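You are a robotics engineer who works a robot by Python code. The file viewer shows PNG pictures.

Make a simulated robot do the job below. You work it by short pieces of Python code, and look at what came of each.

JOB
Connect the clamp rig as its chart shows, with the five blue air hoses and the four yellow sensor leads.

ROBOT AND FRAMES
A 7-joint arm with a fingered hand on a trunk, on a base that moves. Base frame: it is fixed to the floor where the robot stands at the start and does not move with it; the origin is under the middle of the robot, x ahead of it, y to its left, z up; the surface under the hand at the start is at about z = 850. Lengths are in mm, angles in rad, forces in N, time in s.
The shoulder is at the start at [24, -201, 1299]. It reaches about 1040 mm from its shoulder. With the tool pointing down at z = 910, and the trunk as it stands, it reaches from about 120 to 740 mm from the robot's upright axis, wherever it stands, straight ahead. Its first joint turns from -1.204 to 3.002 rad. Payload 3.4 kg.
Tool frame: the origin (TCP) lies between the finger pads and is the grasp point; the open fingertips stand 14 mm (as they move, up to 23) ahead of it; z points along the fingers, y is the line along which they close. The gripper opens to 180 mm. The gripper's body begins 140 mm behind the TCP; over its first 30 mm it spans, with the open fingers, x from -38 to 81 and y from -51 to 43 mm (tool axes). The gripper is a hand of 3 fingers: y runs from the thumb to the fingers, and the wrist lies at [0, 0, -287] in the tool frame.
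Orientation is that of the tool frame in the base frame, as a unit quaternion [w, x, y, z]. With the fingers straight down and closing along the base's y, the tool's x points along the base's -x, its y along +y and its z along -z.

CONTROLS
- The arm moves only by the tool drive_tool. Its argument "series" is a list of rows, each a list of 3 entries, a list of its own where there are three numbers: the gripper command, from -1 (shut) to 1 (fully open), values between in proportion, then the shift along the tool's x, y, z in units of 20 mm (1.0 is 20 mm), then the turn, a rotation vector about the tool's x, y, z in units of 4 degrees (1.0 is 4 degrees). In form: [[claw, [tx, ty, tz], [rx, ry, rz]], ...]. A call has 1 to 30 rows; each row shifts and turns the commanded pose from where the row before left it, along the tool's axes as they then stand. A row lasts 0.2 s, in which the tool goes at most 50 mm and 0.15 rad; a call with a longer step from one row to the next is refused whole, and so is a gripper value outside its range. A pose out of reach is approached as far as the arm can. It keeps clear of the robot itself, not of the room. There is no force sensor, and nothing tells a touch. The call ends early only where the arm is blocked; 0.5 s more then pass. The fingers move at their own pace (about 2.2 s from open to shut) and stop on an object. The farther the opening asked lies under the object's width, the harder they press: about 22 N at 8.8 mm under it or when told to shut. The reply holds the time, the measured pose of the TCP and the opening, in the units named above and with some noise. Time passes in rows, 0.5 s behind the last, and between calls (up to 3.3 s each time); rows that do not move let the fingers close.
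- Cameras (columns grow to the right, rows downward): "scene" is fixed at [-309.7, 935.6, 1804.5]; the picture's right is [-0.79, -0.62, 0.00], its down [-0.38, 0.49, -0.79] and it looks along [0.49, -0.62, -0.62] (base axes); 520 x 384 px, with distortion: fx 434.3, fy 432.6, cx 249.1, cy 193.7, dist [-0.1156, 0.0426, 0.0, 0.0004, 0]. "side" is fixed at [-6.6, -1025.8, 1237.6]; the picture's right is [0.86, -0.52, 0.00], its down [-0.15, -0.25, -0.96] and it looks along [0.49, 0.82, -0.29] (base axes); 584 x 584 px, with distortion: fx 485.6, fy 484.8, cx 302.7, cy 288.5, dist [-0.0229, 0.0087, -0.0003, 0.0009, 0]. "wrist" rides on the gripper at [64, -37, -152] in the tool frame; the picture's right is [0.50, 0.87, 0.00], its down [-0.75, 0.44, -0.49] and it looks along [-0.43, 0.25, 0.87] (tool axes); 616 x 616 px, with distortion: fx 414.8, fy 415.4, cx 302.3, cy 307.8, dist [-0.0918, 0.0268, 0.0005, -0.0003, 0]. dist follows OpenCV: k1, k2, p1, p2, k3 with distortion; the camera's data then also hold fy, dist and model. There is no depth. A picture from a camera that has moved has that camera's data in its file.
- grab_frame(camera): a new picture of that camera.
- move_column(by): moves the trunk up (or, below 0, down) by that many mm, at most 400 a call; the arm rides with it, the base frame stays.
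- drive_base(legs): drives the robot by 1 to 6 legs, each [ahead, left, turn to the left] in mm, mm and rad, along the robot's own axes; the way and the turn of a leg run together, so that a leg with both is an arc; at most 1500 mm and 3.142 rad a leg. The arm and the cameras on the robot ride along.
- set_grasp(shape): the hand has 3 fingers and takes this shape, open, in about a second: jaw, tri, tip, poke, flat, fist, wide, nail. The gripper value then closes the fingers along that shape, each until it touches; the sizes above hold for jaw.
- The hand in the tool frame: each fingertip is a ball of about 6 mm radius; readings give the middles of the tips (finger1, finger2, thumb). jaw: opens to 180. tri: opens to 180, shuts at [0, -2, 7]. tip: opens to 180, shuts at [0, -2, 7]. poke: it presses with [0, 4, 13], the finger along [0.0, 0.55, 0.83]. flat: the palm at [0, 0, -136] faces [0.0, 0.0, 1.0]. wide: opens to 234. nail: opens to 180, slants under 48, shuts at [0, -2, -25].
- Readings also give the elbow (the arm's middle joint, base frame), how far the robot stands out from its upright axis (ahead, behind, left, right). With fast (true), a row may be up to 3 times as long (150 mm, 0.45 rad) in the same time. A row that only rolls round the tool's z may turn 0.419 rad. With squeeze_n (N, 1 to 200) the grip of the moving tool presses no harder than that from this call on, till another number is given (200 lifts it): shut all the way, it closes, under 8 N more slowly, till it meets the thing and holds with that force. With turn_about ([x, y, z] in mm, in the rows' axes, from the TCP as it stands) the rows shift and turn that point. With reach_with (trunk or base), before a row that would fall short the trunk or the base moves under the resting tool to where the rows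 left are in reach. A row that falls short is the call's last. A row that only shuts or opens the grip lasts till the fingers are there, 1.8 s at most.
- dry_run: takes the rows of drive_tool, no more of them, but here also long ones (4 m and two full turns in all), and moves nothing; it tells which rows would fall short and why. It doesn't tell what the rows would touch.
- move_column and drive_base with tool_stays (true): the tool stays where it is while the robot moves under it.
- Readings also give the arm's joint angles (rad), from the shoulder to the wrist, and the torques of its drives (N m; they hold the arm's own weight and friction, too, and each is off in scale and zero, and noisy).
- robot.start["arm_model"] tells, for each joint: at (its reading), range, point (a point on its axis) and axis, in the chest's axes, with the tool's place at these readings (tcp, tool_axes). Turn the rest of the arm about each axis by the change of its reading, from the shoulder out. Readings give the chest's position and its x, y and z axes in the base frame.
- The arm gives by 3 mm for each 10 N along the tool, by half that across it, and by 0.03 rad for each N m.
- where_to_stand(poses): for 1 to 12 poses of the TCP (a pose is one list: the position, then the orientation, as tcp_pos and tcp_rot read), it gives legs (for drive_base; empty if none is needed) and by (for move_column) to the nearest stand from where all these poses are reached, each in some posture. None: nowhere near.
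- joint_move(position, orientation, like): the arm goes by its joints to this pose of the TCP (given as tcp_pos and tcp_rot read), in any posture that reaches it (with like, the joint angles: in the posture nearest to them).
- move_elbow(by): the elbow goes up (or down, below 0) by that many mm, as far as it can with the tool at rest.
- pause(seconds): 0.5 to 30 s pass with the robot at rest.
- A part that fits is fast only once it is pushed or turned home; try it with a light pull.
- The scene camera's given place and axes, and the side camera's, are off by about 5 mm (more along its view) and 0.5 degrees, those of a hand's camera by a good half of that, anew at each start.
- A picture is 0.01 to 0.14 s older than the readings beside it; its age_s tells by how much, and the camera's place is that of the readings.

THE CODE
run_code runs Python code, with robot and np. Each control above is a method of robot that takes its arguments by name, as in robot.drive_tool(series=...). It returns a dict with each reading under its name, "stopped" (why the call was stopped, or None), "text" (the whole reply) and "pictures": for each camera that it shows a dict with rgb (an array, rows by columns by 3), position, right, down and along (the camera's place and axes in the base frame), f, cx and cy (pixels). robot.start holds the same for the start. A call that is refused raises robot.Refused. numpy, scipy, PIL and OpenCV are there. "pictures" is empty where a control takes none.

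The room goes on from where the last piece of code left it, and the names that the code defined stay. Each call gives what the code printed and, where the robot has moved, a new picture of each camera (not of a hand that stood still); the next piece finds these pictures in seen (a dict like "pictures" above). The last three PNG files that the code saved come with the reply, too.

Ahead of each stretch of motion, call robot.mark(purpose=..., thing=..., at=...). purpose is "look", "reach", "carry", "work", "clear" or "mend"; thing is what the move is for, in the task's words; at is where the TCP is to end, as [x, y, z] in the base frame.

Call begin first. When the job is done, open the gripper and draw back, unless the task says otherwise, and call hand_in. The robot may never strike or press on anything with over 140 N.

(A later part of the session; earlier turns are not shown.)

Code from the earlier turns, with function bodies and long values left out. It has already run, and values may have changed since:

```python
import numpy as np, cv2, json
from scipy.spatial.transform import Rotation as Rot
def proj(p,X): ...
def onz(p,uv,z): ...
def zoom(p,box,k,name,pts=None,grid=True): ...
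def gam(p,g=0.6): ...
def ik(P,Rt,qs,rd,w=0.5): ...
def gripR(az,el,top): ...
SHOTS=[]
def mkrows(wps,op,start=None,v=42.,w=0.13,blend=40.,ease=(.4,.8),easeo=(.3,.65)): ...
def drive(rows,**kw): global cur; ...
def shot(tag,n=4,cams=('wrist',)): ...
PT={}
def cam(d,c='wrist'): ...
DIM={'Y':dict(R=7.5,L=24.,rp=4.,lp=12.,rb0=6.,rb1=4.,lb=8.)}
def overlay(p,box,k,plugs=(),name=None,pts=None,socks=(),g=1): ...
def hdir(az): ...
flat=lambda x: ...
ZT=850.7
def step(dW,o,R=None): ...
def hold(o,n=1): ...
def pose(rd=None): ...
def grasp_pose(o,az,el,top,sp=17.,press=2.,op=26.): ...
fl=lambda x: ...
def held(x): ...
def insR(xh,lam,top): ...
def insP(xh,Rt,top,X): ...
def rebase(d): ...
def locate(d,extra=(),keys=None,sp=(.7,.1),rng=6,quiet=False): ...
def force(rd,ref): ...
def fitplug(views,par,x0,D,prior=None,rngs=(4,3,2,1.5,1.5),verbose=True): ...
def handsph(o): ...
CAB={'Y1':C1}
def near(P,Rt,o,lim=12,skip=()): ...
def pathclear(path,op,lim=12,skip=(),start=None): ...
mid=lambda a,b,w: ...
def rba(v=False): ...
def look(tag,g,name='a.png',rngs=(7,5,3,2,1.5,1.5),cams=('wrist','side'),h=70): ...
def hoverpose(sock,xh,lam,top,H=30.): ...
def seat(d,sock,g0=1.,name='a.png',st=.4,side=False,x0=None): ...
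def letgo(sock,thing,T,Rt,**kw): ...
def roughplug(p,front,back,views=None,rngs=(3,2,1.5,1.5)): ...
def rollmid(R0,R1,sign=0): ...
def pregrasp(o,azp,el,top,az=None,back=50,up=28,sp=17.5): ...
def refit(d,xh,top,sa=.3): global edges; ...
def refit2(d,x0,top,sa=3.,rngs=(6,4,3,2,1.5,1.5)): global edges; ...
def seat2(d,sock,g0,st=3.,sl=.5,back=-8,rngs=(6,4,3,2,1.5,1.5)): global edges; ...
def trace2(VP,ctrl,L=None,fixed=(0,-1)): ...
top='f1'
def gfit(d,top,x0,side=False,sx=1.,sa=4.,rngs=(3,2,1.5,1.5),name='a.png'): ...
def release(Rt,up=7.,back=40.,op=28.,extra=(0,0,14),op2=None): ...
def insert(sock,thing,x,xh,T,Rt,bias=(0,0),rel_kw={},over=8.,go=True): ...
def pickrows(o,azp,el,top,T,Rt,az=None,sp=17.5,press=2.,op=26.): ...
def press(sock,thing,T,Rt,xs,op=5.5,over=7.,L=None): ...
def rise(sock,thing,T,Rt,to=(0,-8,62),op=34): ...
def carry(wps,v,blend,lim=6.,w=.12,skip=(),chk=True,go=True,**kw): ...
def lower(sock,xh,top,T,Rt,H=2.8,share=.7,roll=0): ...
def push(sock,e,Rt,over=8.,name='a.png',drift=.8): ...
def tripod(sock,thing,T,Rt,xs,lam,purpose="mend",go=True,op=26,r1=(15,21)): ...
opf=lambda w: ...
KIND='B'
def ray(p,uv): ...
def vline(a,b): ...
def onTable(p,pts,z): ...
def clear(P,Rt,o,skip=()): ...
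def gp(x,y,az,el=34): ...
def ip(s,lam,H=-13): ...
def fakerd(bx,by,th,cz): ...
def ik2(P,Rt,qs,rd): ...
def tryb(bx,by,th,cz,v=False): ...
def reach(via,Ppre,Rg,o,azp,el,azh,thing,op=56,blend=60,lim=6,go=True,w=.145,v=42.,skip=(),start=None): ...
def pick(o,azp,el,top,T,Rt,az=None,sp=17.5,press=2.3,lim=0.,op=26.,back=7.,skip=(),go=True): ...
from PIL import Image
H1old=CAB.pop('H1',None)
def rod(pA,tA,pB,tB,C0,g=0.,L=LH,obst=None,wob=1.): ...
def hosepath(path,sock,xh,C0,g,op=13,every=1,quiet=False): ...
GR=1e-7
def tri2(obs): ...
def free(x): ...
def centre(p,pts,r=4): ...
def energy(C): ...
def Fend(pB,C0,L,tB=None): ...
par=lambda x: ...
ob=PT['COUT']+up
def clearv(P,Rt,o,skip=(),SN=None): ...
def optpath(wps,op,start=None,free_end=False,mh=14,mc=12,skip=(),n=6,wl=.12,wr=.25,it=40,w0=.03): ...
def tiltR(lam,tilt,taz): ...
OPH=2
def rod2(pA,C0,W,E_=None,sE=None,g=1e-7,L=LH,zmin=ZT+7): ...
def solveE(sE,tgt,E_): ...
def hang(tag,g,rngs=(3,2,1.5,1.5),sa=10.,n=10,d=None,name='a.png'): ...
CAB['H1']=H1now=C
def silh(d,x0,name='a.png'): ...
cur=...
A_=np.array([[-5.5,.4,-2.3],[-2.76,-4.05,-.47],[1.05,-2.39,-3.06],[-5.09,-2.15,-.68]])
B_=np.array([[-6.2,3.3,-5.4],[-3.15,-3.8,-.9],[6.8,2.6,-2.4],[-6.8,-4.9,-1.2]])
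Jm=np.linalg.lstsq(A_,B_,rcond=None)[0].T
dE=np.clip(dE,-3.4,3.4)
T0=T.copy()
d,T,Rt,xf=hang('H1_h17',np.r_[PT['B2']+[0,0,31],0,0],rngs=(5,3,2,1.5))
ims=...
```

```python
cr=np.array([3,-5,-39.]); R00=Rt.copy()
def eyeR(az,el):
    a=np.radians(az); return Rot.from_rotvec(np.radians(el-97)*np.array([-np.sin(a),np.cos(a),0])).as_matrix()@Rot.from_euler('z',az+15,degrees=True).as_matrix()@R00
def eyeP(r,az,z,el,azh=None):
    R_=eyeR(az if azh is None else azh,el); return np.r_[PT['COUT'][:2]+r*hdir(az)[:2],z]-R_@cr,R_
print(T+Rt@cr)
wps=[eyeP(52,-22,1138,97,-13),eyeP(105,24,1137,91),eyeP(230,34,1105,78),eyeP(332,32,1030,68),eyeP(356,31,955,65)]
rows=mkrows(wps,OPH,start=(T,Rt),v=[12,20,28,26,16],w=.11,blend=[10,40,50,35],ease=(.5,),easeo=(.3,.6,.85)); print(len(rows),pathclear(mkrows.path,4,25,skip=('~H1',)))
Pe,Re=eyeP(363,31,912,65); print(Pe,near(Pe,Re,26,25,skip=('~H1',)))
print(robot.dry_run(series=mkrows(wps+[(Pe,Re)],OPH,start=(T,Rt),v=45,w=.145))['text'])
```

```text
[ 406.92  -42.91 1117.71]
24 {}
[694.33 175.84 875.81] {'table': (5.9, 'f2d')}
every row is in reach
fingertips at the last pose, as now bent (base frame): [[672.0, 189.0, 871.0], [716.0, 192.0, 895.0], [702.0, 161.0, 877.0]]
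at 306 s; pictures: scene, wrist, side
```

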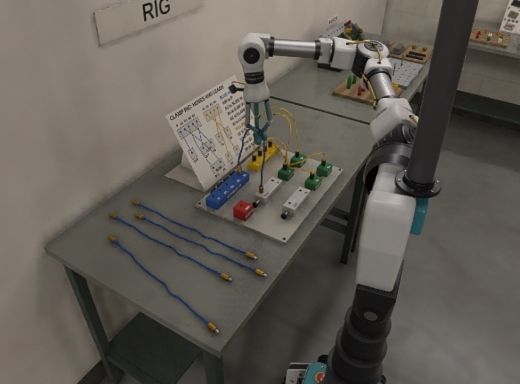

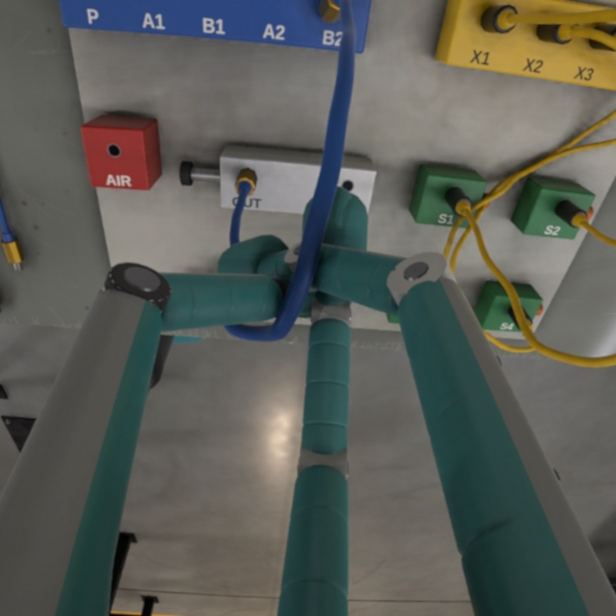

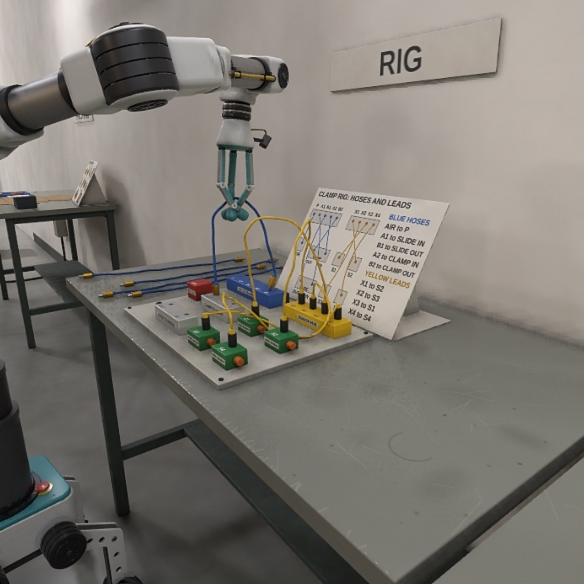

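```python
rows=mkrows(wps,OPH,v=[12,20,26,26,16],w=.11,blend=[10,40,50,35],ease=(.5,),easeo=(.3,.6,.85)); path_=list(mkrows.path); print([p_[0].round().tolist() for p_ in path_])
robot.mark(purpose="mend",thing="lay the first blue hose's plug back on the open table",at=Pe.tolist()); ref=dict(cur)
k=next(i for i,p_ in enumerate(path_) if np.linalg.norm(p_[0][:2]-PT['COUT'][:2])>235); print(k)
drive(rows[:k]); rest_=rows[k:]
```

```text
[[400.0, -45.0, 1085.0], [404.0, -40.0, 1094.0], [412.0, -31.0, 1100.0], [422.0, -21.0, 1100.0], [431.0, -12.0, 1099.0], [440.0, -2.0, 1099.0], [451.0, 9.0, 1098.0], [464.0, 22.0, 1096.0], [482.0, 39.0, 1092.0], [500.0, 55.0, 1087.0], [519.0, 71.0, 1081.0], [537.0, 87.0, 1076.0], [556.0, 102.0, 1068.0], [575.0, 116.0, 1058.0], [593.0, 127.0, 1046.0], [612.0, 137.0, 1032.0], [630.0, 147.0, 1018.0], [648.0, 156.0, 1003.0], [662.0, 163.0, 986.0], [669.0, 166.0, 973.0], [675.0, 168.0, 959.0], [680.0, 169.0, 944.0], [684.0, 171.0, 932.0], [687.0, 172.0, 923.0], [688.0, 172.0, 919.0]]
13
t 309.6 stopped None tcp [554.4, 100.5, 1063.3] [-0.004, 0.963, 0.249, 0.103] open 0.0 tips [[-14.4, -21.1, -3.7], [32.4, -2.9, -7.2], [0.4, 18.5, -2.3]]
   q [2.035, 0.84, -1.988, 1.358, -1.372, 1.36, -1.346] tq [28.88, -6.31, 16.06, -3.81, 0.52, -3.72, 0.13] elbow [248.5, -168.5, 1353.7] chest [-138.2, 201.6, 1249.6]
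at 310 s; pictures: scene, wrist, side
```

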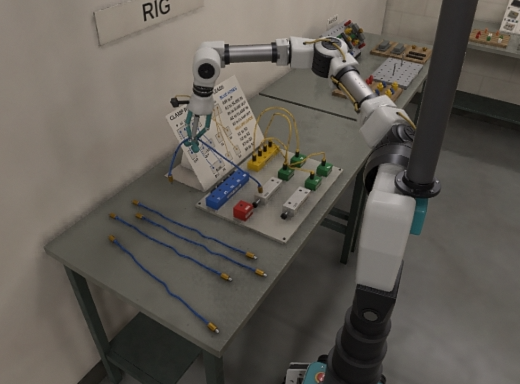

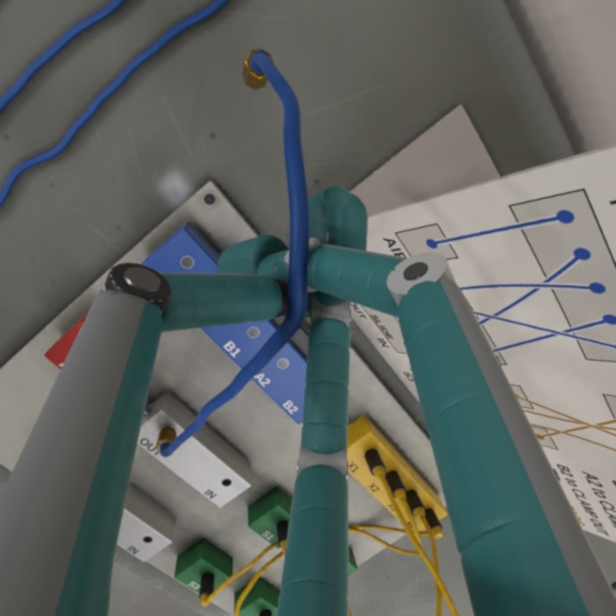

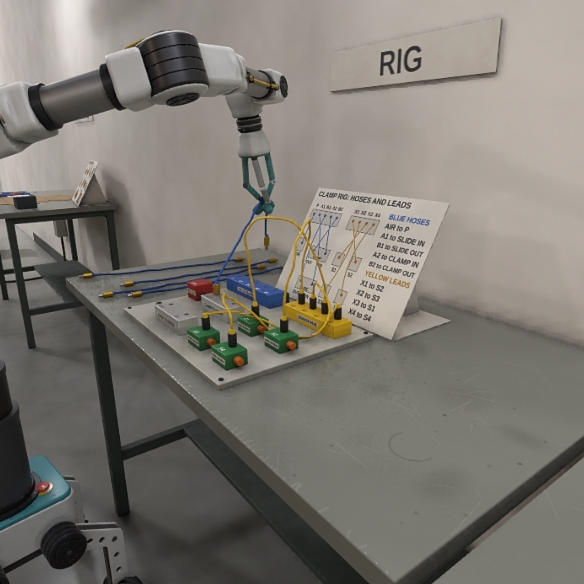

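```python
print(force(cur,ref))
d=rebase(shot('H1_taut',6,('wrist','side','scene'))); T,Rt,pc=locate(d,rng=9); ps=cam(d,'side'); pz=cam(d,'scene')
Image.fromarray(np.hstack([zoom(gam(pz,.7),(155,110,285,210),7,None),zoom(gam(ps,.7),(195,165,295,305),5,None)])).save('b.png')
Image.fromarray(np.hstack([zoom(gam(pc,.7),(130,400,210,480),8,None),zoom(gam(pc,.7),(250,220,350,320),6,None).repeat(1,0) if 0 else np.pad(zoom(gam(pc,.7),(240,230,346,336),6,None),((0,4),(0,0),(0,0))),zoom(gam(ps,.7),(200,268,232,300),20,None)])).save('a.png')
print(T,pose(cur)[0])
```

```text
[ -9.73  -3.78 -15.04]
locate ['A2'] shift [ 0.82 -0.61  0.15] turn [-0.01  0.1  -0.01] res [[0.1, 0.0]]
[ 554.82  100.17 1064.14] [ 554.4  100.5 1063.3]
at 316 s; pictures: b.png, a.png
```

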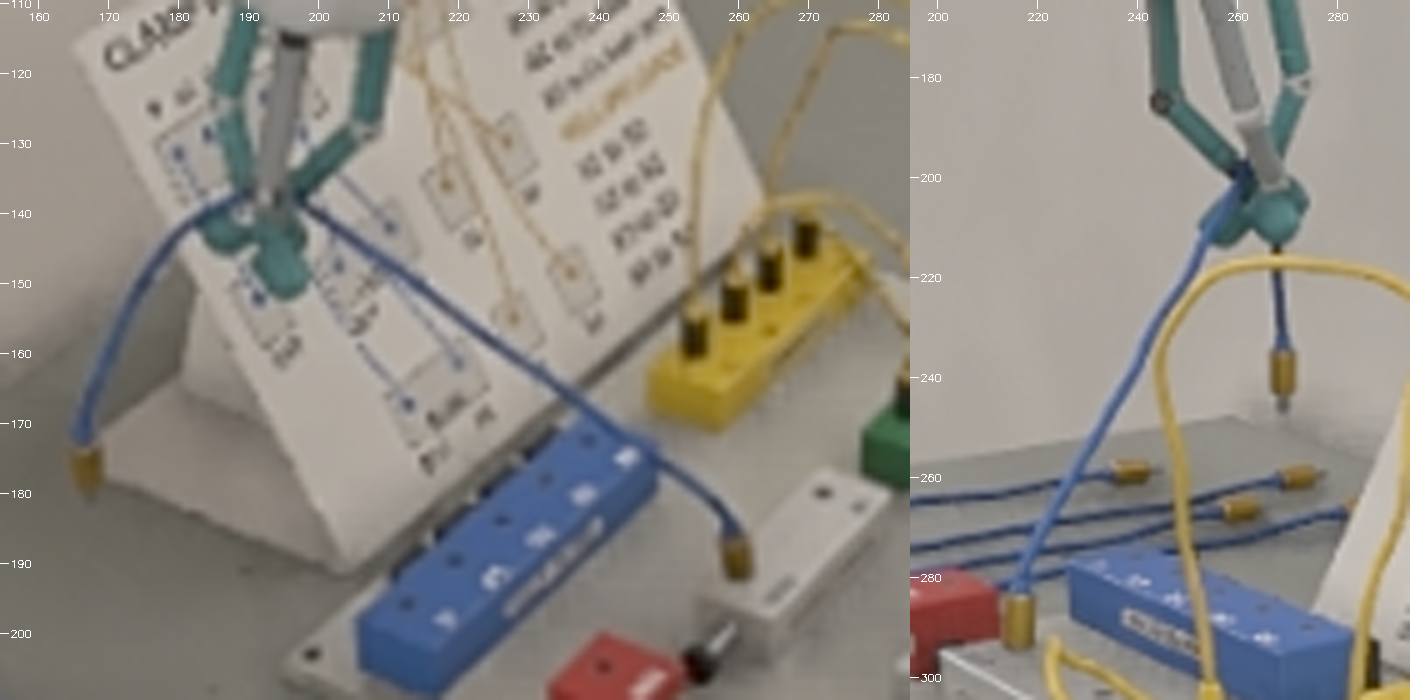

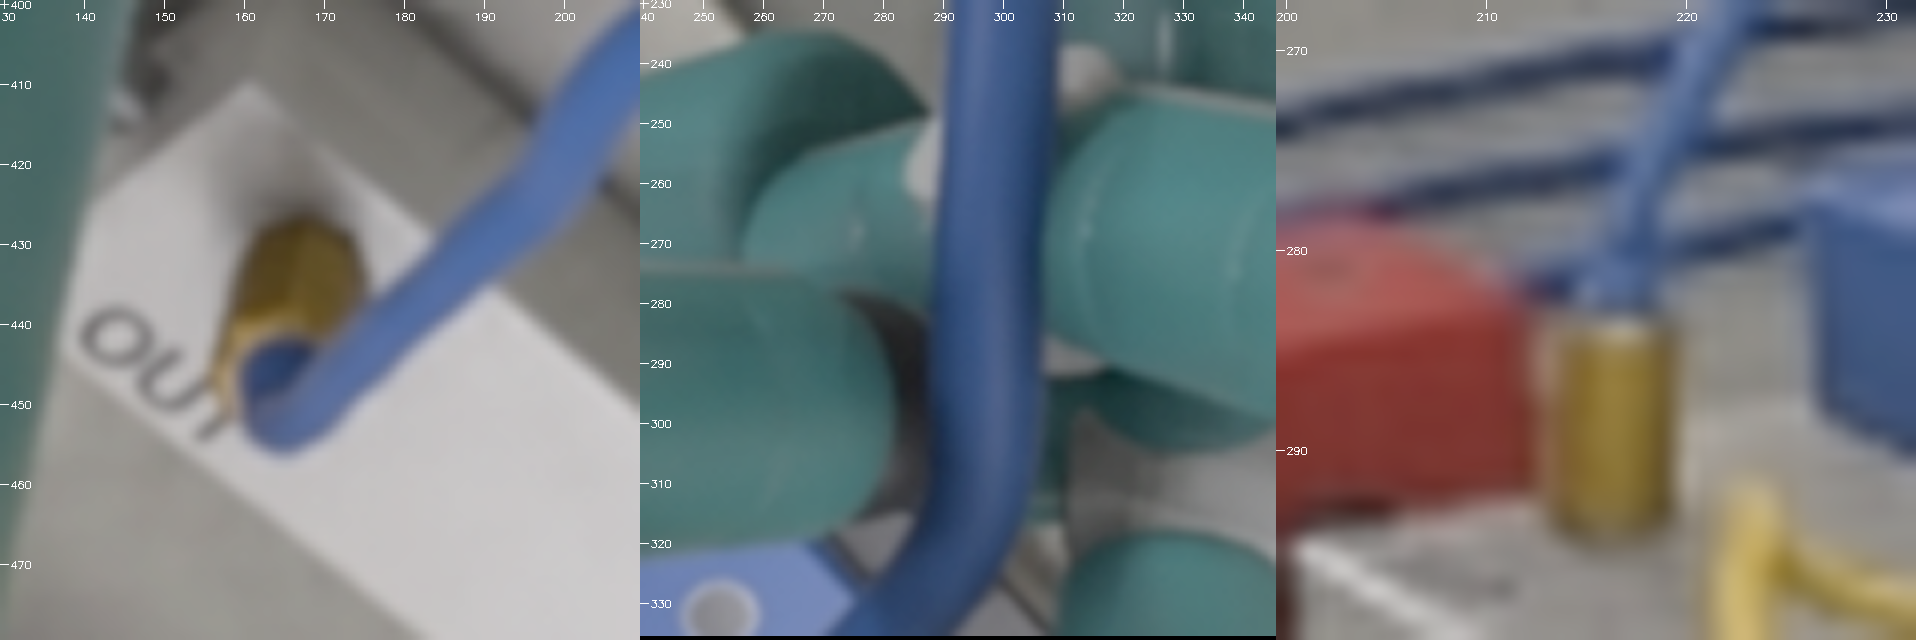

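```python
def hoseclear(P_,R_,C,op=13,cut=5):
    S,N=handsph(op); Cc=P_+S[:,:3]@R_.T; D=np.linalg.norm(Cc[:,None]-C[None,:-cut],axis=2)-S[:,3:4]-3; i,k=np.unravel_index(np.argmin(D),D.shape); return round(D[i,k]),str(N[i])
zv=np.array([0,0,1.]); C3=H1old
for r in (372,355,340,325,305):
    b=np.r_[PT['COUT'][:2]+r*hdir(31)[:2],858.3]; C3=rod(ob,zv,b,None,C3,GR); tt=C3[-3]-C3[-1]; out=[]
    for el in (35,40,45,50):
        Pg,Rg=grasp_pose(b+31.6*hdir(31),31,el,top,sp=16); out.append((el,hoseclear(Pg,Rg,C3,20,2)))
    print(r,'slope %.0f'%np.degrees(np.arcsin(tt[2]/np.linalg.norm(tt))),out)
for al in (30,36):
  xh0=np.array([0,6,7.5,al,0.]); o_,t_=held(xh0)
  for lam in (-30,-17,0,15,30,45):
    Ri=insR(xh0,lam,top); out=[]
    for H in (28,-12):
        P_=insP(xh0,Ri,top,PT['B2']+[0,0,H]); C3=rod(ob,zv,PT['B2']+[0,0,H+43.6],None,H1now,GR); out.append(hoseclear(P_,Ri,C3,13,2))
    q,e=ik(P_+[0,0,40],Ri,[1.8,.63,-2.27,.8,-1.2,1.8,-2.3+(30-lam)/57],cur)
    print(al,lam,out,near(P_,Ri,13,25,skip=('man','~H1')),'ik err %.0f'%e,q.round(2))
```

```text
372 slope 26 [(35, (-10, 'palm')), (40, (3, 'palm')), (45, (16, 'f2d')), (50, (16, 'f2d'))]
355 slope 34 [(35, (-21, 'wrist')), (40, (-12, 'palm')), (45, (0, 'palm')), (50, (13, 'palm'))]
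340 slope 41 [(35, (-36, 'wrist')), (40, (-21, 'wrist')), (45, (-12, 'palm')), (50, (-1, 'palm'))]
325 slope 47 [(35, (-38, 'wrist')), (40, (-35, 'wrist')), (45, (-20, 'wrist')), (50, (-13, 'palm'))]
305 slope 56 [(35, (-47, 'wrist')), (40, (-37, 'wrist')), (45, (-37, 'wrist')), (50, (-22, 'wrist'))]
30 -30 [(12, 'thd'), (11, 'thd')] {'chart': (7.3, 'cam')} ik err 0 [ 1.67  0.81 -2.09  0.57 -0.9   1.82 -1.6 ]
30 -17 [(12, 'f2d'), (12, 'f2d')] {'chart': (7.1, 'cam')} ik err 0 [ 1.66  0.72 -2.13  0.48 -0.95  1.89 -1.82]
30 0 [(12, 'f2d'), (11, 'f2d')] {'chart': (16.6, 'cam')} ik err 0 [ 1.68  0.65 -2.18  0.46 -1.02  1.91 -2.08]
30 15 [(11, 'f2d'), (11, 'f2d')] {'chart': (19.7, 'f1p')} ik err 0 [ 1.72  0.62 -2.22  0.55 -1.1   1.88 -2.26]
30 30 [(11, 'f2d'), (10, 'f2d')] {} ik err 0 [ 1.78  0.62 -2.26  0.68 -1.17  1.83 -2.4 ]
30 45 [(11, 'f2d'), (10, 'f2d')] {} ik err 0 [ 1.84  0.63 -2.29  0.85 -1.25  1.76 -2.53]
36 -30 [(12, 'thd'), (11, 'thd')] {'chart': (-8.5, 'cam')} ik err 0 [ 1.57  0.65 -2.35  0.21 -0.6   2.   -1.78]
36 -17 [(12, 'f2d'), (12, 'f2d')] {'chart': (-9.9, 'cam')} ik err 7 [ 1.61  0.59 -2.56  0.23 -0.53  2.   -1.98]
36 0 [(12, 'f2d'), (11, 'f2d')] {'chart': (-1.2, 'cam')} ik err 9 [ 1.64  0.52 -2.56  0.25 -0.69  2.   -2.22]
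36 15 [(11, 'f2d'), (11, 'f2d')] {'chart': (-0.0, 'wrist')} ik err 2 [ 1.64  0.46 -2.56  0.24 -0.81  2.   -2.44]
36 30 [(11, 'f2d'), (10, 'f2d')] {'chart': (10.6, 'wrist')} ik err 0 [ 1.69  0.5  -2.29  0.46 -1.17  1.94 -2.52]
36 45 [(11, 'f2d'), (10, 'f2d')] {} ik err 0 [ 1.78  0.54 -2.32  0.7  -1.25  1.85 -2.59]
at 316 s; pictures: none, as the robot has not moved
```

```python
m_=tri2([(pz,(167,176.3)),(ps,(269,239)),(pc,(257,68))]); print(m_,proj(pz,m_),proj(ps,m_),proj(pc,m_)); e_=m_+[0,0,19.8]
E1=T+Rt@[3,-5,-35.]; print(E1,np.linalg.norm(E1-ob))
C0=np.vstack([np.linspace(ob,E1,60),np.linspace(E1,e_,40)[1:]])
for s in (268,272,276,280):
    C3=rod2(ob,C0,29,E1,s); print(s,C3[-1].round(),e_.round(),rod2.F.round())
sE=274
for r,z in ((215,1060),(235,1030),(245,1005),(250,990),(252,980),(245,985),(240,980),(255,965)):
    E_=np.r_[PT['COUT'][:2]+r*hdir(33)[:2],z]; C3=rod2(ob,C3,29,E_,sE,zmin=800); print(r,z,'dist %.0f'%np.linalg.norm(E_-ob),'boot r %.0f z %.0f'%(np.linalg.norm(C3[-1,:2]-ob[:2]),C3[-1,2]),'F',np.linalg.norm(rod2.F).round())
```

```text
[594.1  182.14 968.27] [[170.46 176.67]] [[265.   239.29]] [[257.41  67.67]]
[ 548.03  104.   1098.75] 274.4074221425095
268 [615. 147. 978.] [594. 182. 988.] [-237. -152. -246.]
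272 [615. 147. 981.] [594. 182. 988.] [-167. -107. -182.]
276 [615. 147. 985.] [594. 182. 988.] [-114.  -73. -135.]
280 [612. 145. 986.] [594. 182. 988.] [ -76.  -49. -101.]
215 1060 dist 252 boot r 276 z 927 F 61.0
235 1030 dist 256 boot r 295 z 897 F 74.0
245 1005 dist 257 boot r 303 z 871 F 80.0
250 990 dist 258 boot r 307 z 855 F 86.0
252 980 dist 257 boot r 308 z 845 F 87.0
245 985 dist 252 boot r 298 z 847 F 64.0
240 980 dist 246 boot r 289 z 840 F 51.0
255 965 dist 258 boot r 309 z 829 F 92.0
at 316 s; pictures: none, as the robot has not moved
```

```python
cr=np.array([3,-5,-35.])
wps=[eyeP(211,33,1082,78),eyeP(236,36,1036,78,34),eyeP(236,36,1026,78,34),eyeP(212,36,1020,78,34)]
rows=mkrows(wps,OPH,start=(T,Rt),v=[10,14,6,8],w=.08,blend=[10,8,5],ease=(.6,),easeo=(.4,.7)); print(len(rows),pathclear(mkrows.path,4,25,skip=('~H1',)),[round(np.linalg.norm(p_+r_@cr-ob)) for p_,r_ in mkrows.path])
dr=robot.dry_run(series=rows)['text']; print(dr[:50])
if 'every row is in reach' in dr:
    robot.mark(purpose="mend",thing="set the first blue hose's plug down on the open table",at=wps[-1][0].tolist()); drive(rows+hold(OPH,1))
```

```text
12 {} [270, 264, 260, 259, 259, 259, 258, 254, 247, 239, 234, 231]
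every row is in reach
fingertips at the last pose,
t 318.4 stopped None tcp [547.6, 112.2, 988.3] [-0.008, 0.959, 0.259, 0.114] open 0.0 tips [[-14.7, -22.8, -4.2], [31.4, -4.0, -6.1], [0.4, 18.5, -2.3]]
   q [1.95, 0.857, -2.032, 1.433, -1.428, 1.206, -1.3] tq [22.03, -3.08, 9.89, -0.51, 0.7, -0.23, 0.07] elbow [252.9, -173.6, 1324.3] chest [-138.1, 203.7, 1246.5]
at 319 s; pictures: scene, wrist, side
```

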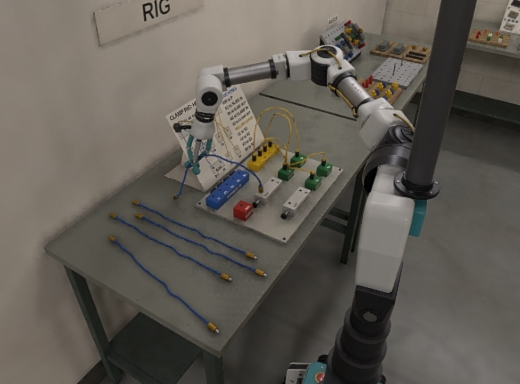

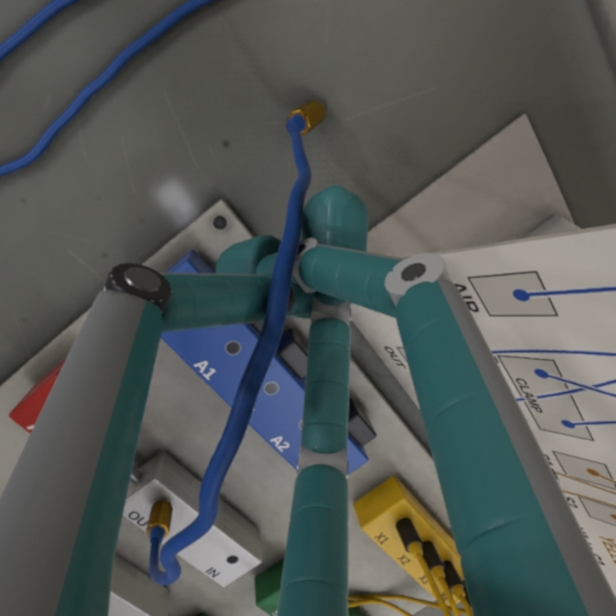

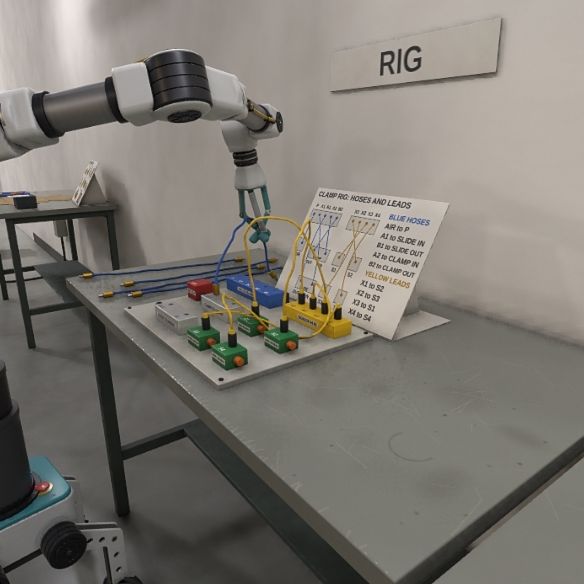

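```python
d=rebase(shot('H1_down',6,('wrist','side','scene'))); T,Rt,pc=locate(d,rng=9); ps=cam(d,'side'); pz=cam(d,'scene')
def gen(x):
    a,e=np.radians(x[3:5]); t=np.array([np.cos(a)*np.cos(e),np.sin(a)*np.cos(e),-np.sin(e)]); return np.array(x[:3])+23.6*t,t
Image.fromarray(np.hstack([zoom(gam(pc,.7),(270,85,340,155),9,None),zoom(gam(pz,.7),(160,175,202,217),15,None),zoom(gam(ps,.7),(245,245,287,287),15,None)])).save('b.png')
for z in (870,880,890): print(onz(pc,(299,121),z),proj(pz,onz(pc,(299,121),z)),proj(ps,onz(pc,(299,121),z)))
```

```text
locate ['CIN'] shift [ 0.16 -0.1   0.  ] turn [ 0.    0.02 -0.01] res [[0.0, -0.0]]
[596.62 161.48 870.  ] [[177.28 196.59]] [[269.96 274.48]]
[594.9  161.41 880.  ] [[177.37 194.51]] [[269.35 271.17]]
[593.18 161.34 890.  ] [[177.45 192.41]] [[268.74 267.84]]
at 320 s; pictures: b.png
```

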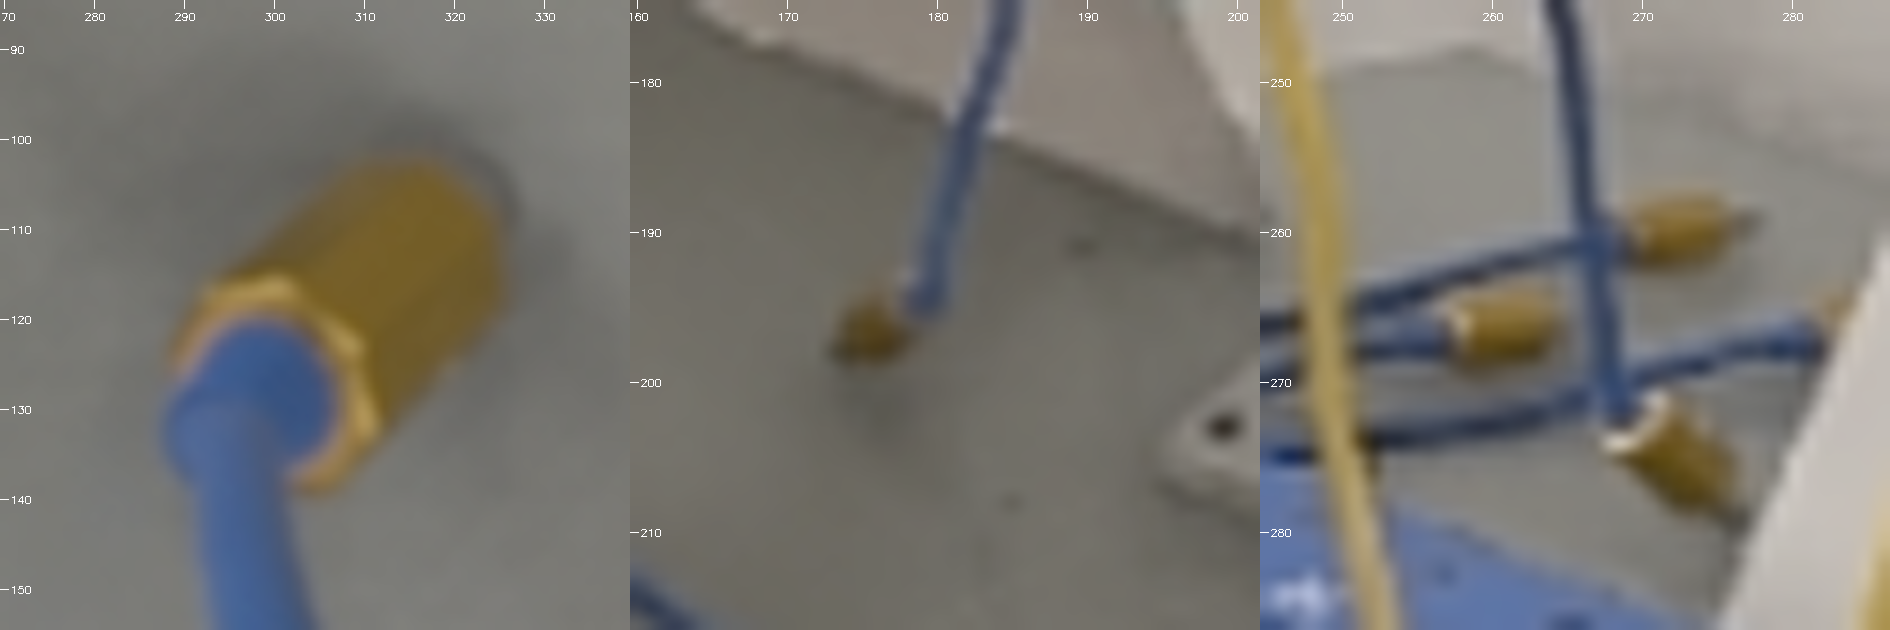

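```python
xg=fitplug([pc,ps],gen,[595.5,159,876,-10,40],DIM[KIND],rngs=(5,3,2,1.5)); o,t=gen(xg); print(o+12*t,o-31.6*t)
C3=rod(ob,zv,np.r_[(o-31.6*t)[:2]-[6,0],858],None,C3,GR); print(C3[60::8].round())
wps=[eyeP(207,35,998,80,34)]
print(wps[0][0],near(*wps[0],40,25,skip=('~H1',)))
rows=mkrows(wps,OPH,start=(T,Rt),v=9,ease=(.6,),easeo=(.6,))+[step([0,0,0],30,wps[0][1])]*2
robot.mark(purpose="clear",thing="first blue hose, laid on the table",at=wps[0][0].tolist()); drive(rows+hold(30,2))
```

```text
fit [592.97 157.55 878.09   9.64  45.08] n [103, 20] med 0.17 sd [0.27 0.13 1.26 0.79 0.76]
[617.75 161.76 852.88] [587.4  156.6  883.75]
[[ 486.   82. 1023.]
 [ 506.   97. 1009.]
 [ 523.  111.  991.]
 [ 538.  122.  970.]
 [ 550.  132.  946.]
 [ 561.  140.  921.]
 [ 570.  148.  894.]
 [ 578.  154.  868.]]
[543.75 102.7  963.36] {}
t 322.1 stopped None tcp [543.7, 103.7, 964.4] [-0.002, 0.96, 0.259, 0.102] open 29.3 tips [[17.4, 11.2, 7.4], [-17.6, 11.4, 7.3], [-0.1, -21.0, 6.9]]
   q [1.918, 0.859, -2.059, 1.431, -1.436, 1.178, -1.306] tq [22.1, -3.12, 9.94, -0.87, 0.62, -0.24, 0.14] elbow [254.8, -171.3, 1324.7] chest [-137.9, 203.9, 1251.9]
at 322 s; pictures: scene, wrist, side
```

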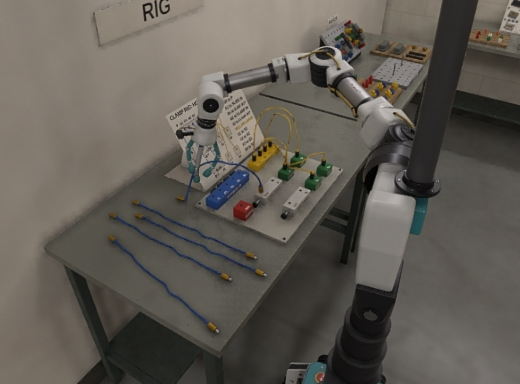

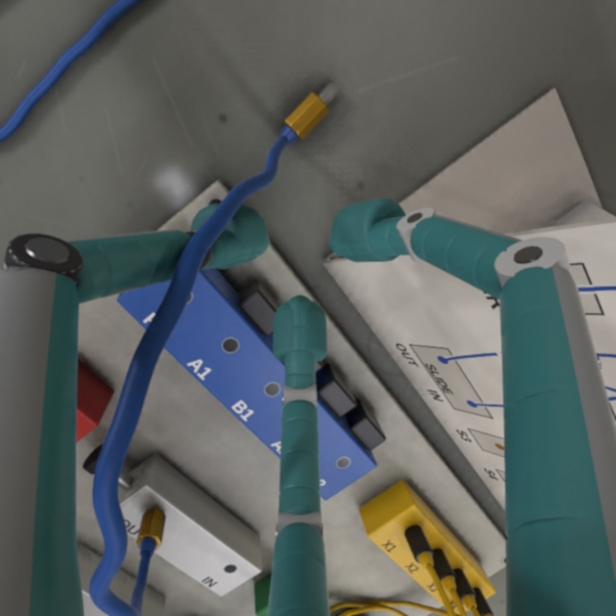

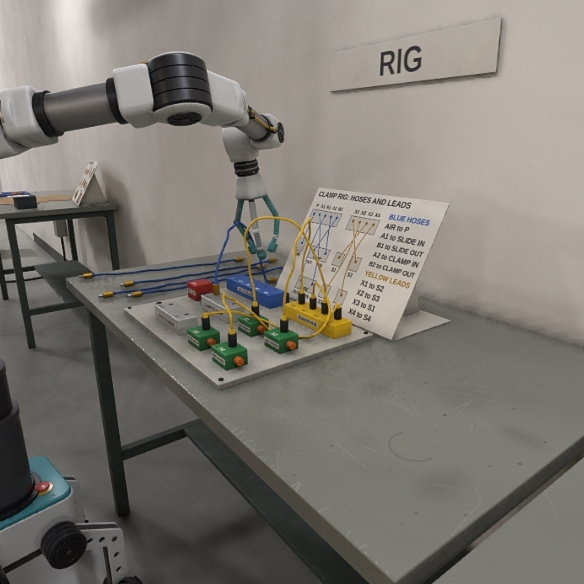

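```python
d=rebase(shot('H1_flat',6,('wrist','side','scene'))); T,Rt,pc=locate(d,rng=9); ps=cam(d,'side'); pz=cam(d,'scene')
xq=roughplug(pc,(319,101),(292,129)); o,t=fl(xq); e_=o-31.6*t; print(e_,np.linalg.norm(e_[:2]-ob[:2]))
Image.fromarray(np.hstack([overlay(pc,(260,70,360,190),6,[(o,t,DIM[KIND])],g=.7),zoom(gam(pz,.7),(165,130,275,220),8,None),zoom(gam(ps,.7),(200,200,290,290),8,None)])).save('b.png')
```

```text
locate ['CIN', 'A1', 'B1'] shift [-0.06 -0.63 -0.28] turn [0.02 0.   0.05] res [[-0.1, -0.1], [-0.0, 0.2], [0.1, -0.1]]
fit [604.71 152.45  13.87] n [123] med 0.09 sd [0.11 0.13 0.46]
[574.03 144.87 858.3 ] 259.3941911407889
at 322 s; pictures: none, as the robot has not moved
```

```python
wp_=[(280,145),(270,172),(245,190),(222,215),(195,255),(175,300),(150,350),(128,410),(110,470),(106,510),(112,560),(103,598),(130,610),(140,590),(146,560)]
C0=rod(ob,zv,e_,None,C3,GR)
Image.fromarray(np.hstack([overlay(pc,(260,70,360,190),6,[(o,t,DIM[KIND])],g=.7),zoom(gam(pz,.7),(165,130,275,220),8,None,pts=proj(pz,C0[::6])),zoom(gam(ps,.7),(200,200,290,290),8,None,pts=proj(ps,C0[::6]))])).save('e.png')
```

```text
at 322 s; pictures: none, as the robot has not moved
```

View /workdir/runs/start0/e.png

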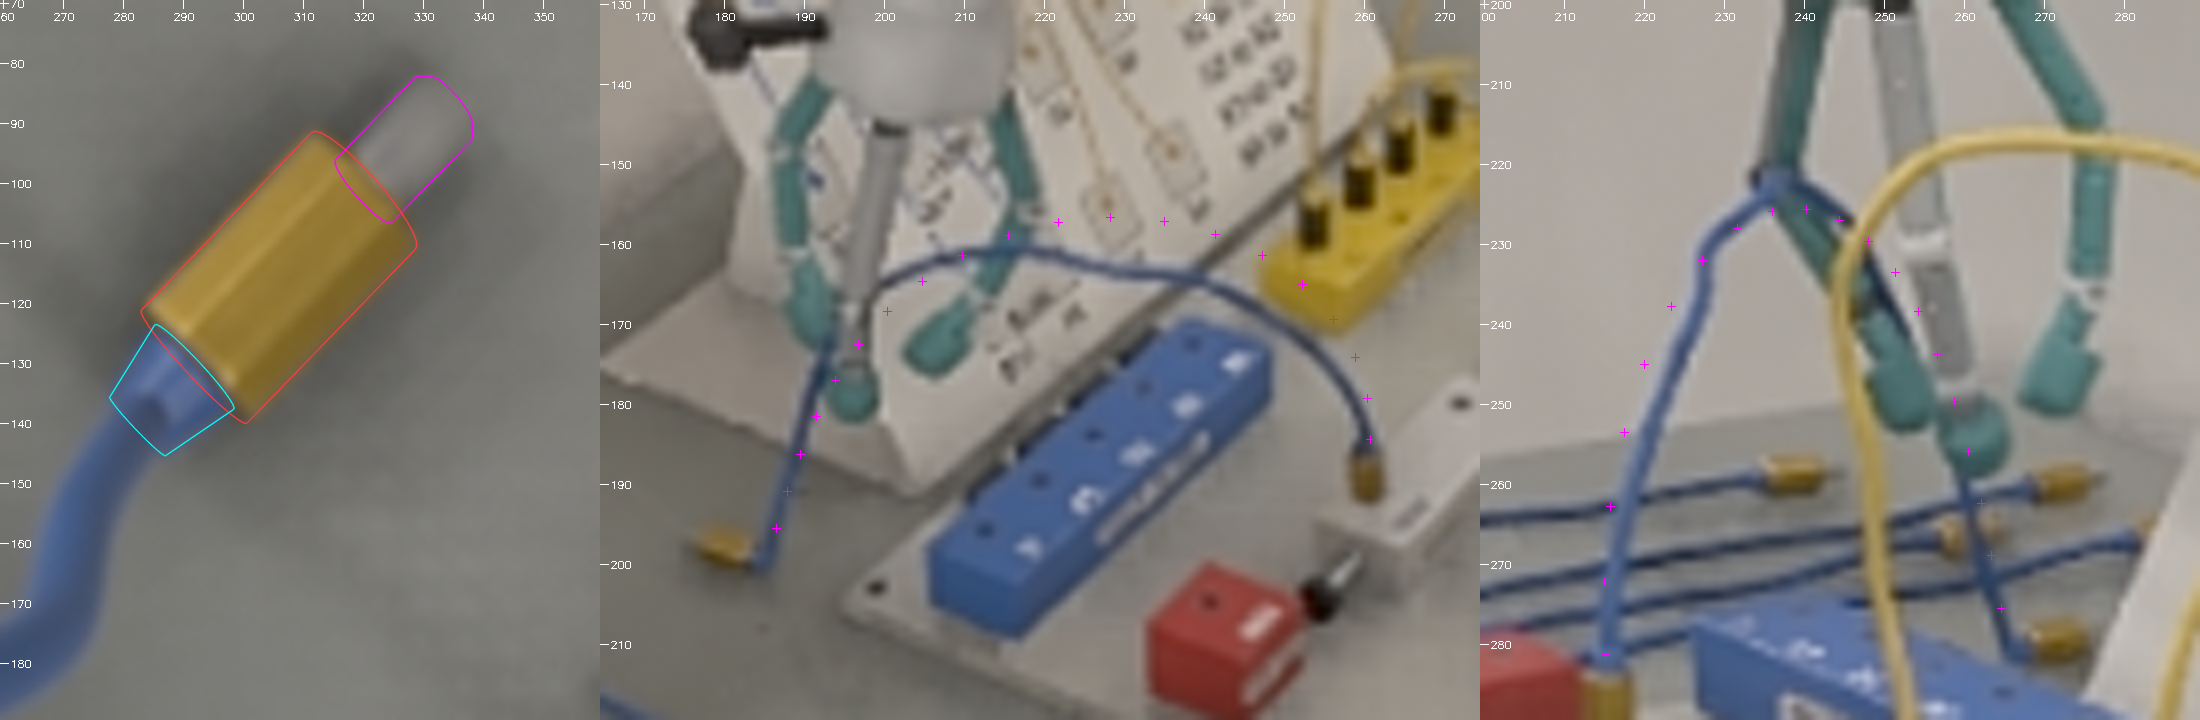

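```python
CAB['H1']=C0; cb=o-13*t; R1=gripR(xq[2]+30,90,top); P1=np.r_[cb[:2],ZT+7.3]-R1@[0,0,7.]
print(P1,near(P1,R1,28,20))
wps=optpath([(np.array([575,145,935.]),mid(Rt,R1,.6)),(P1+[0,0,18],R1)],30,start=(T,Rt),mh=8,mc=10)
rows=mkrows(wps+[(P1,R1)],30,start=(T,Rt),v=[24,20,8],blend=[25,8]); print(len(rows))
for P_,R_ in mkrows.path: print(P_.round(),near(P_,R_,30,12))
b2=np.r_[ob[:2]+377*hdir(31.5)[:2],ZT+7.5]; az2=24.; cb2=b2+18.6*hdir(az2)
for pit in (10,15,20):
    R2=Rot.from_rotvec(-np.radians(pit)*np.array([-np.sin(np.radians(az2)),np.cos(np.radians(az2)),0])).as_matrix()@gripR(az2+30,90,top); P2=cb2+[0,0,18.6*np.sin(np.radians(pit))]-R2@[0,0,7.]
    r2=mkrows([(P2,R2)],6,start=(P1,R1),v=30); print(pit,P2,R2[:,2],near(P2,R2,28,20,skip=('~H1',)),robot.dry_run(series=rows+r2)['text'][:330])
```

```text
[592.09 149.33 865.  ] {'table': (1.3, 'f1d'), '~H1': (1.5, 'thd'), 'chart': (15.7, 'f2p')}
[572.7 148.  928.5] z [ 0.09  0.04 -1.  ] lam 29
[592.1 149.3 883. ] z [ 0.  0. -1.] lam 44
11
[546. 107. 960.] {'~H1': (1.0, 'thd')}
[552. 115. 954.] {'~H1': (2.5, 'thd')}
[559. 126. 945.] {'~H1': (6.3, 'thd')}
[566. 136. 937.] {'~H1': (8.4, 'f2d')}
[573. 144. 925.] {'~H1': (8.6, 'f2d')}
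[581. 148. 910.] {'~H1': (11.9, 'thd')}
[588. 149. 893.] {'~H1': (7.2, 'thd')}
[592. 149. 880.] {'~H1': (4.2, 'thd')}
[592. 149. 872.] {'~H1': (2.9, 'thd'), 'table': (8.4, 'f1d')}
[592. 149. 867.] {'~H1': (2.1, 'thd'), 'table': (3.5, 'f1d')}
[592. 149. 865.] {'table': (1.3, 'f1d'), '~H1': (2.0, 'thd')}
10 [704.88 191.91 868.32] [ 0.16  0.07 -0.98] {'table': (1.7, 'thd')} would fall short: row 16, 17 (row 16: joint 4 at its end (1 is at the shoulder); short by 6.0 mm and 0.017 rad; another posture of the arm reaches the last pose; with reach_with the robot looks for a place from which the rows are in reach)
fingertips at the last pose, as now bent (base frame): [[720.0, 209.0, 863.0], [716.0, 174
15 [704.34 191.67 869.78] [ 0.24  0.11 -0.97] {'table': (1.8, 'thd')} every row is in reach
fingertips at the last pose, as now bent (base frame): [[720.0, 209.0, 866.0], [716.0, 173.0, 862.0], [687.0, 195.0, 857.0]]
20 [703.8  191.43 871.14] [ 0.31  0.14 -0.94] {'table': (1.9, 'thd')} every row is in reach
fingertips at the last pose, as now bent (base frame): [[719.0, 209.0, 869.0], [716.0, 173.0, 864.0], [687.0, 195.0, 858.0]]
at 322 s; pictures: scene, wrist, side
```

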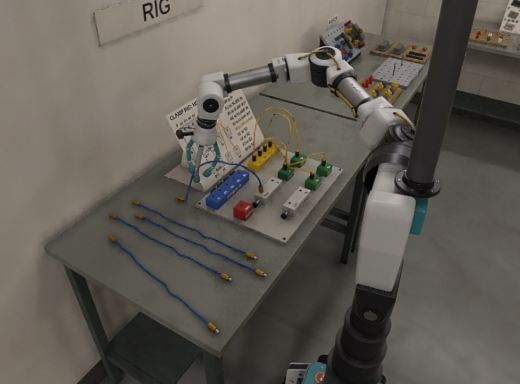

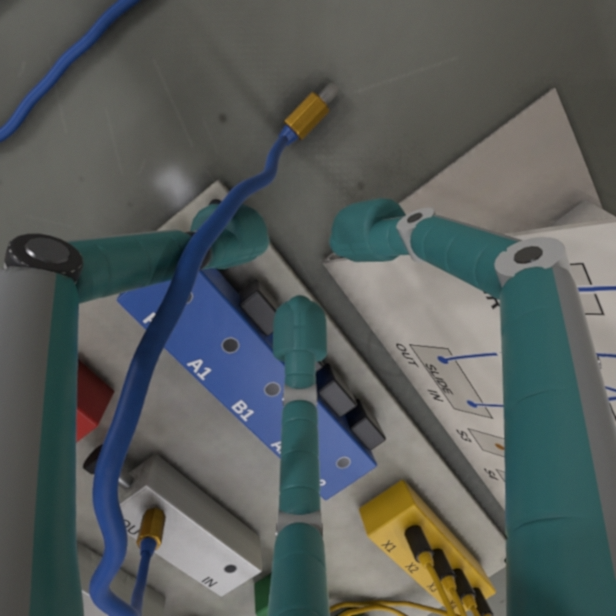

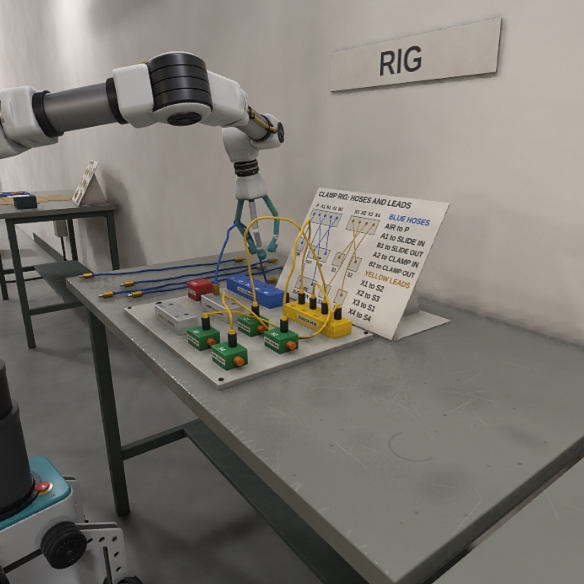

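```python
cb=o-11.8*t; nrm=hdir(xq[2]+90); P1=np.r_[(cb+3.5*nrm)[:2],ZT+7.4]-R1@[0,0,7.]; print(near(P1,R1,33,15))
rows=mkrows([wps[0],(P1+[0,0,18],R1),(P1,R1)],33,v=[24,20,8],blend=[25,8])
robot.mark(purpose="mend",thing="pinch the first blue hose's plug to shift it outward",at=P1.tolist())
drive(rows+[step([0,0,0],33,R1)])
d=rebase(shot('H1_top',3,('wrist',))); T,Rt,pc=locate(d,quiet=True); xq2=fitplug([pc],lambda x:flat([x[0],x[1],ZT+7.5,x[2]]),xq,DIM[KIND],rngs=(6,4,3,2,1.5)); o2,t2=fl(xq2)
tp=T+np.array(cur['fingertips'])@Rt.T; print('tips along/across/height',np.c_[(tp-o2)@t2,(tp-o2)@hdir(xq2[2]+90),tp[:,2]-ZT].round(1))
overlay(pc,(220,170,380,330),5,[(o2,t2,DIM[KIND])],'a.png',g=.7);
```

```text
{'table': (1.4, 'f1d'), '~H1': (6.2, 'thd')}
t 324.8 stopped None tcp [594.0, 152.5, 864.7] [0.0, 0.8, 0.6, 0.0] open 33.4 tips [[20.8, 12.3, 6.6], [-20.0, 11.6, 7.8], [-1.0, -23.1, 7.1]]
   q [1.62, 0.518, -1.976, 0.824, -1.288, 1.29, -2.33] tq [25.75, 0.53, 6.88, -0.58, 0.58, -0.05, 0.14] elbow [309.9, -45.7, 1245.8] chest [-137.2, 204.1, 1251.9]
fit [604.83 153.56  14.78] n [137] med 0.17 sd [0.07 0.14 0.44]
tips along/across/height [[ 10.6  13.4   7.7]
 [-11.  -21.2   6.5]
 [-30.9  12.9   7.1]]
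at 325 s; pictures: scene, wrist, side, a.png
```

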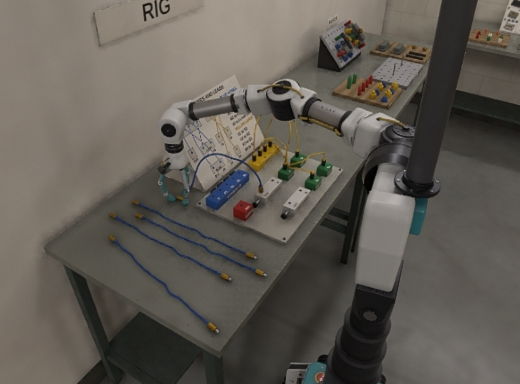

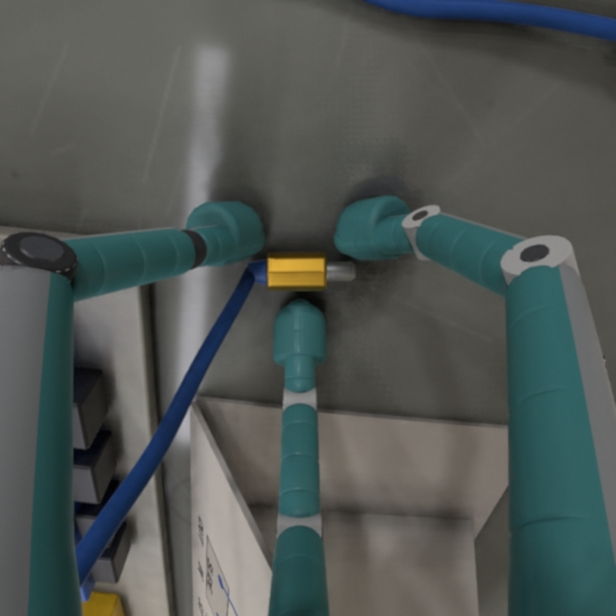

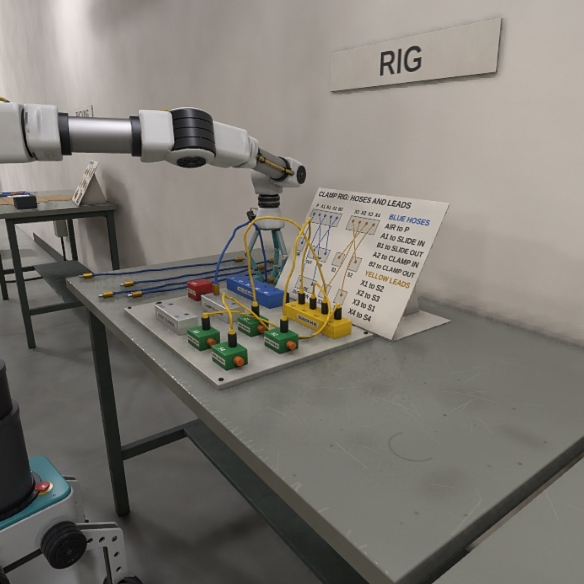

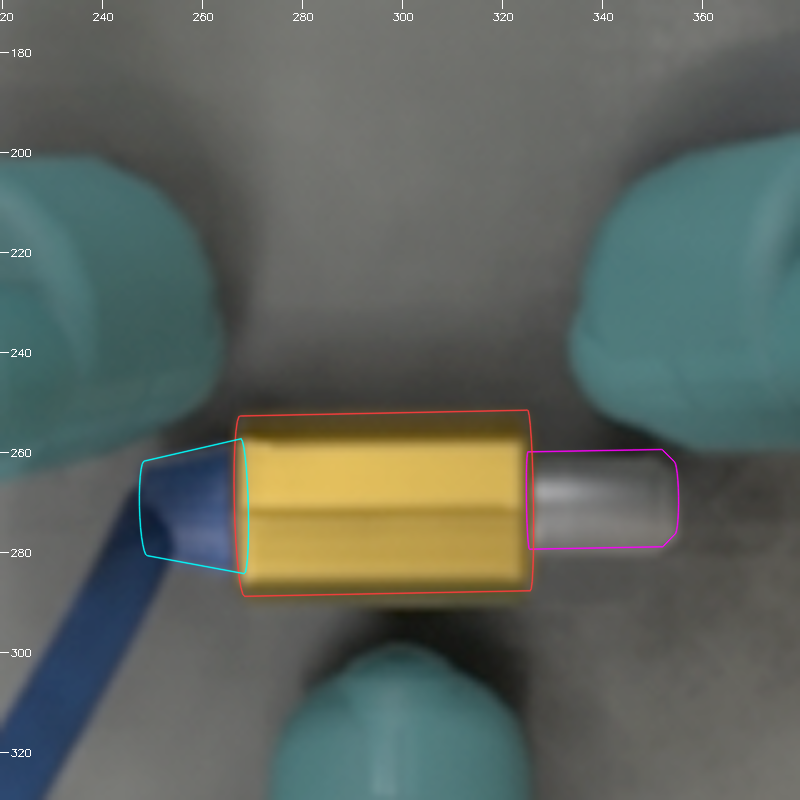

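```python
sh=-1.4*t2+1.5*hdir(xq2[2]+90)
drive([step(sh,25,R1),step([0,0,0],6,R1),step([0,0,0],6,R1)],squeeze_n=8)
print(cur['text'][:400])
if 12<cur['opening']<30:
    pit=15; R2=Rot.from_rotvec(-np.radians(pit)*np.array([-np.sin(np.radians(az2)),np.cos(np.radians(az2)),0])).as_matrix()@gripR(az2+30,90,top)
    cb2=b2+19.8*hdir(az2); P2=cb2+3.5*hdir(az2+90)+[0,0,7.0]-R2@[0,0,7.]
    rows=mkrows([(P1+[8,4,12],mid(R1,R2,.1)),(P2+[-6,-3,8],R2),(P2,R2)],6,start=(P1+sh,R1),v=[10,24,8],blend=8); print(len(rows),P2)
    robot.mark(purpose="mend",thing="shift the first blue hose's plug outward on the table",at=P2.tolist()); drive(rows)
```

```text
t 326.0 stopped None tcp [590.8, 153.3, 864.8] [0.0, 0.8, 0.6, -0.001] open 23.3 tips [[10.6, 5.2, 5.1], [-13.4, 7.8, 6.0], [0.6, -15.1, 5.9]]
   q [1.621, 0.522, -1.977, 0.834, -1.292, 1.288, -2.321] tq [27.16, 0.26, 7.17, -1.35, 0.69, -0.05, 0.13] elbow [305.5, -48.5, 1242.8] chest [-137.1, 204.1, 1251.8]
time_s: 326.0
tcp_pos: [590.8, 153.3, 864.8]
tcp_rot: [0.0, 0.8, 0.6, -0.001]
opening: 23.3
shape: jaw
fingertips: [[10.6, 5.2, 5.1], [-13.4, 7.8, 6.0], [0.6, -15.1, 5.9]]
joint angles: [1.621, 0.522, -1.977, 0.834, -1.292, 1.288, -2.321]
joint torques: [27.16, 0.26, 7.17, -1.35, 0.69, -0.05, 0.13]
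elbow: [305.5, -48.5, 1242.8]
joints allow a turn about the tool's z of: [5.411, -0.524]
trunk trave
9 [704.01 195.36 871.96]
t 328.7 stopped None tcp [705.6, 194.7, 871.9] [0.041, 0.738, 0.662, 0.125] open 24.2 tips [[11.4, 7.5, 5.6], [-13.7, 7.1, 5.6], [0.6, -15.1, 5.9]]
   q [1.529, 0.347, -1.878, 0.435, -1.278, 1.101, -2.705] tq [28.61, 0.6, 4.74, -0.75, 0.68, -0.45, 0.17] elbow [310.0, 21.0, 1214.0] chest [-136.8, 206.1, 1251.9]
at 329 s; pictures: scene, wrist, side
```

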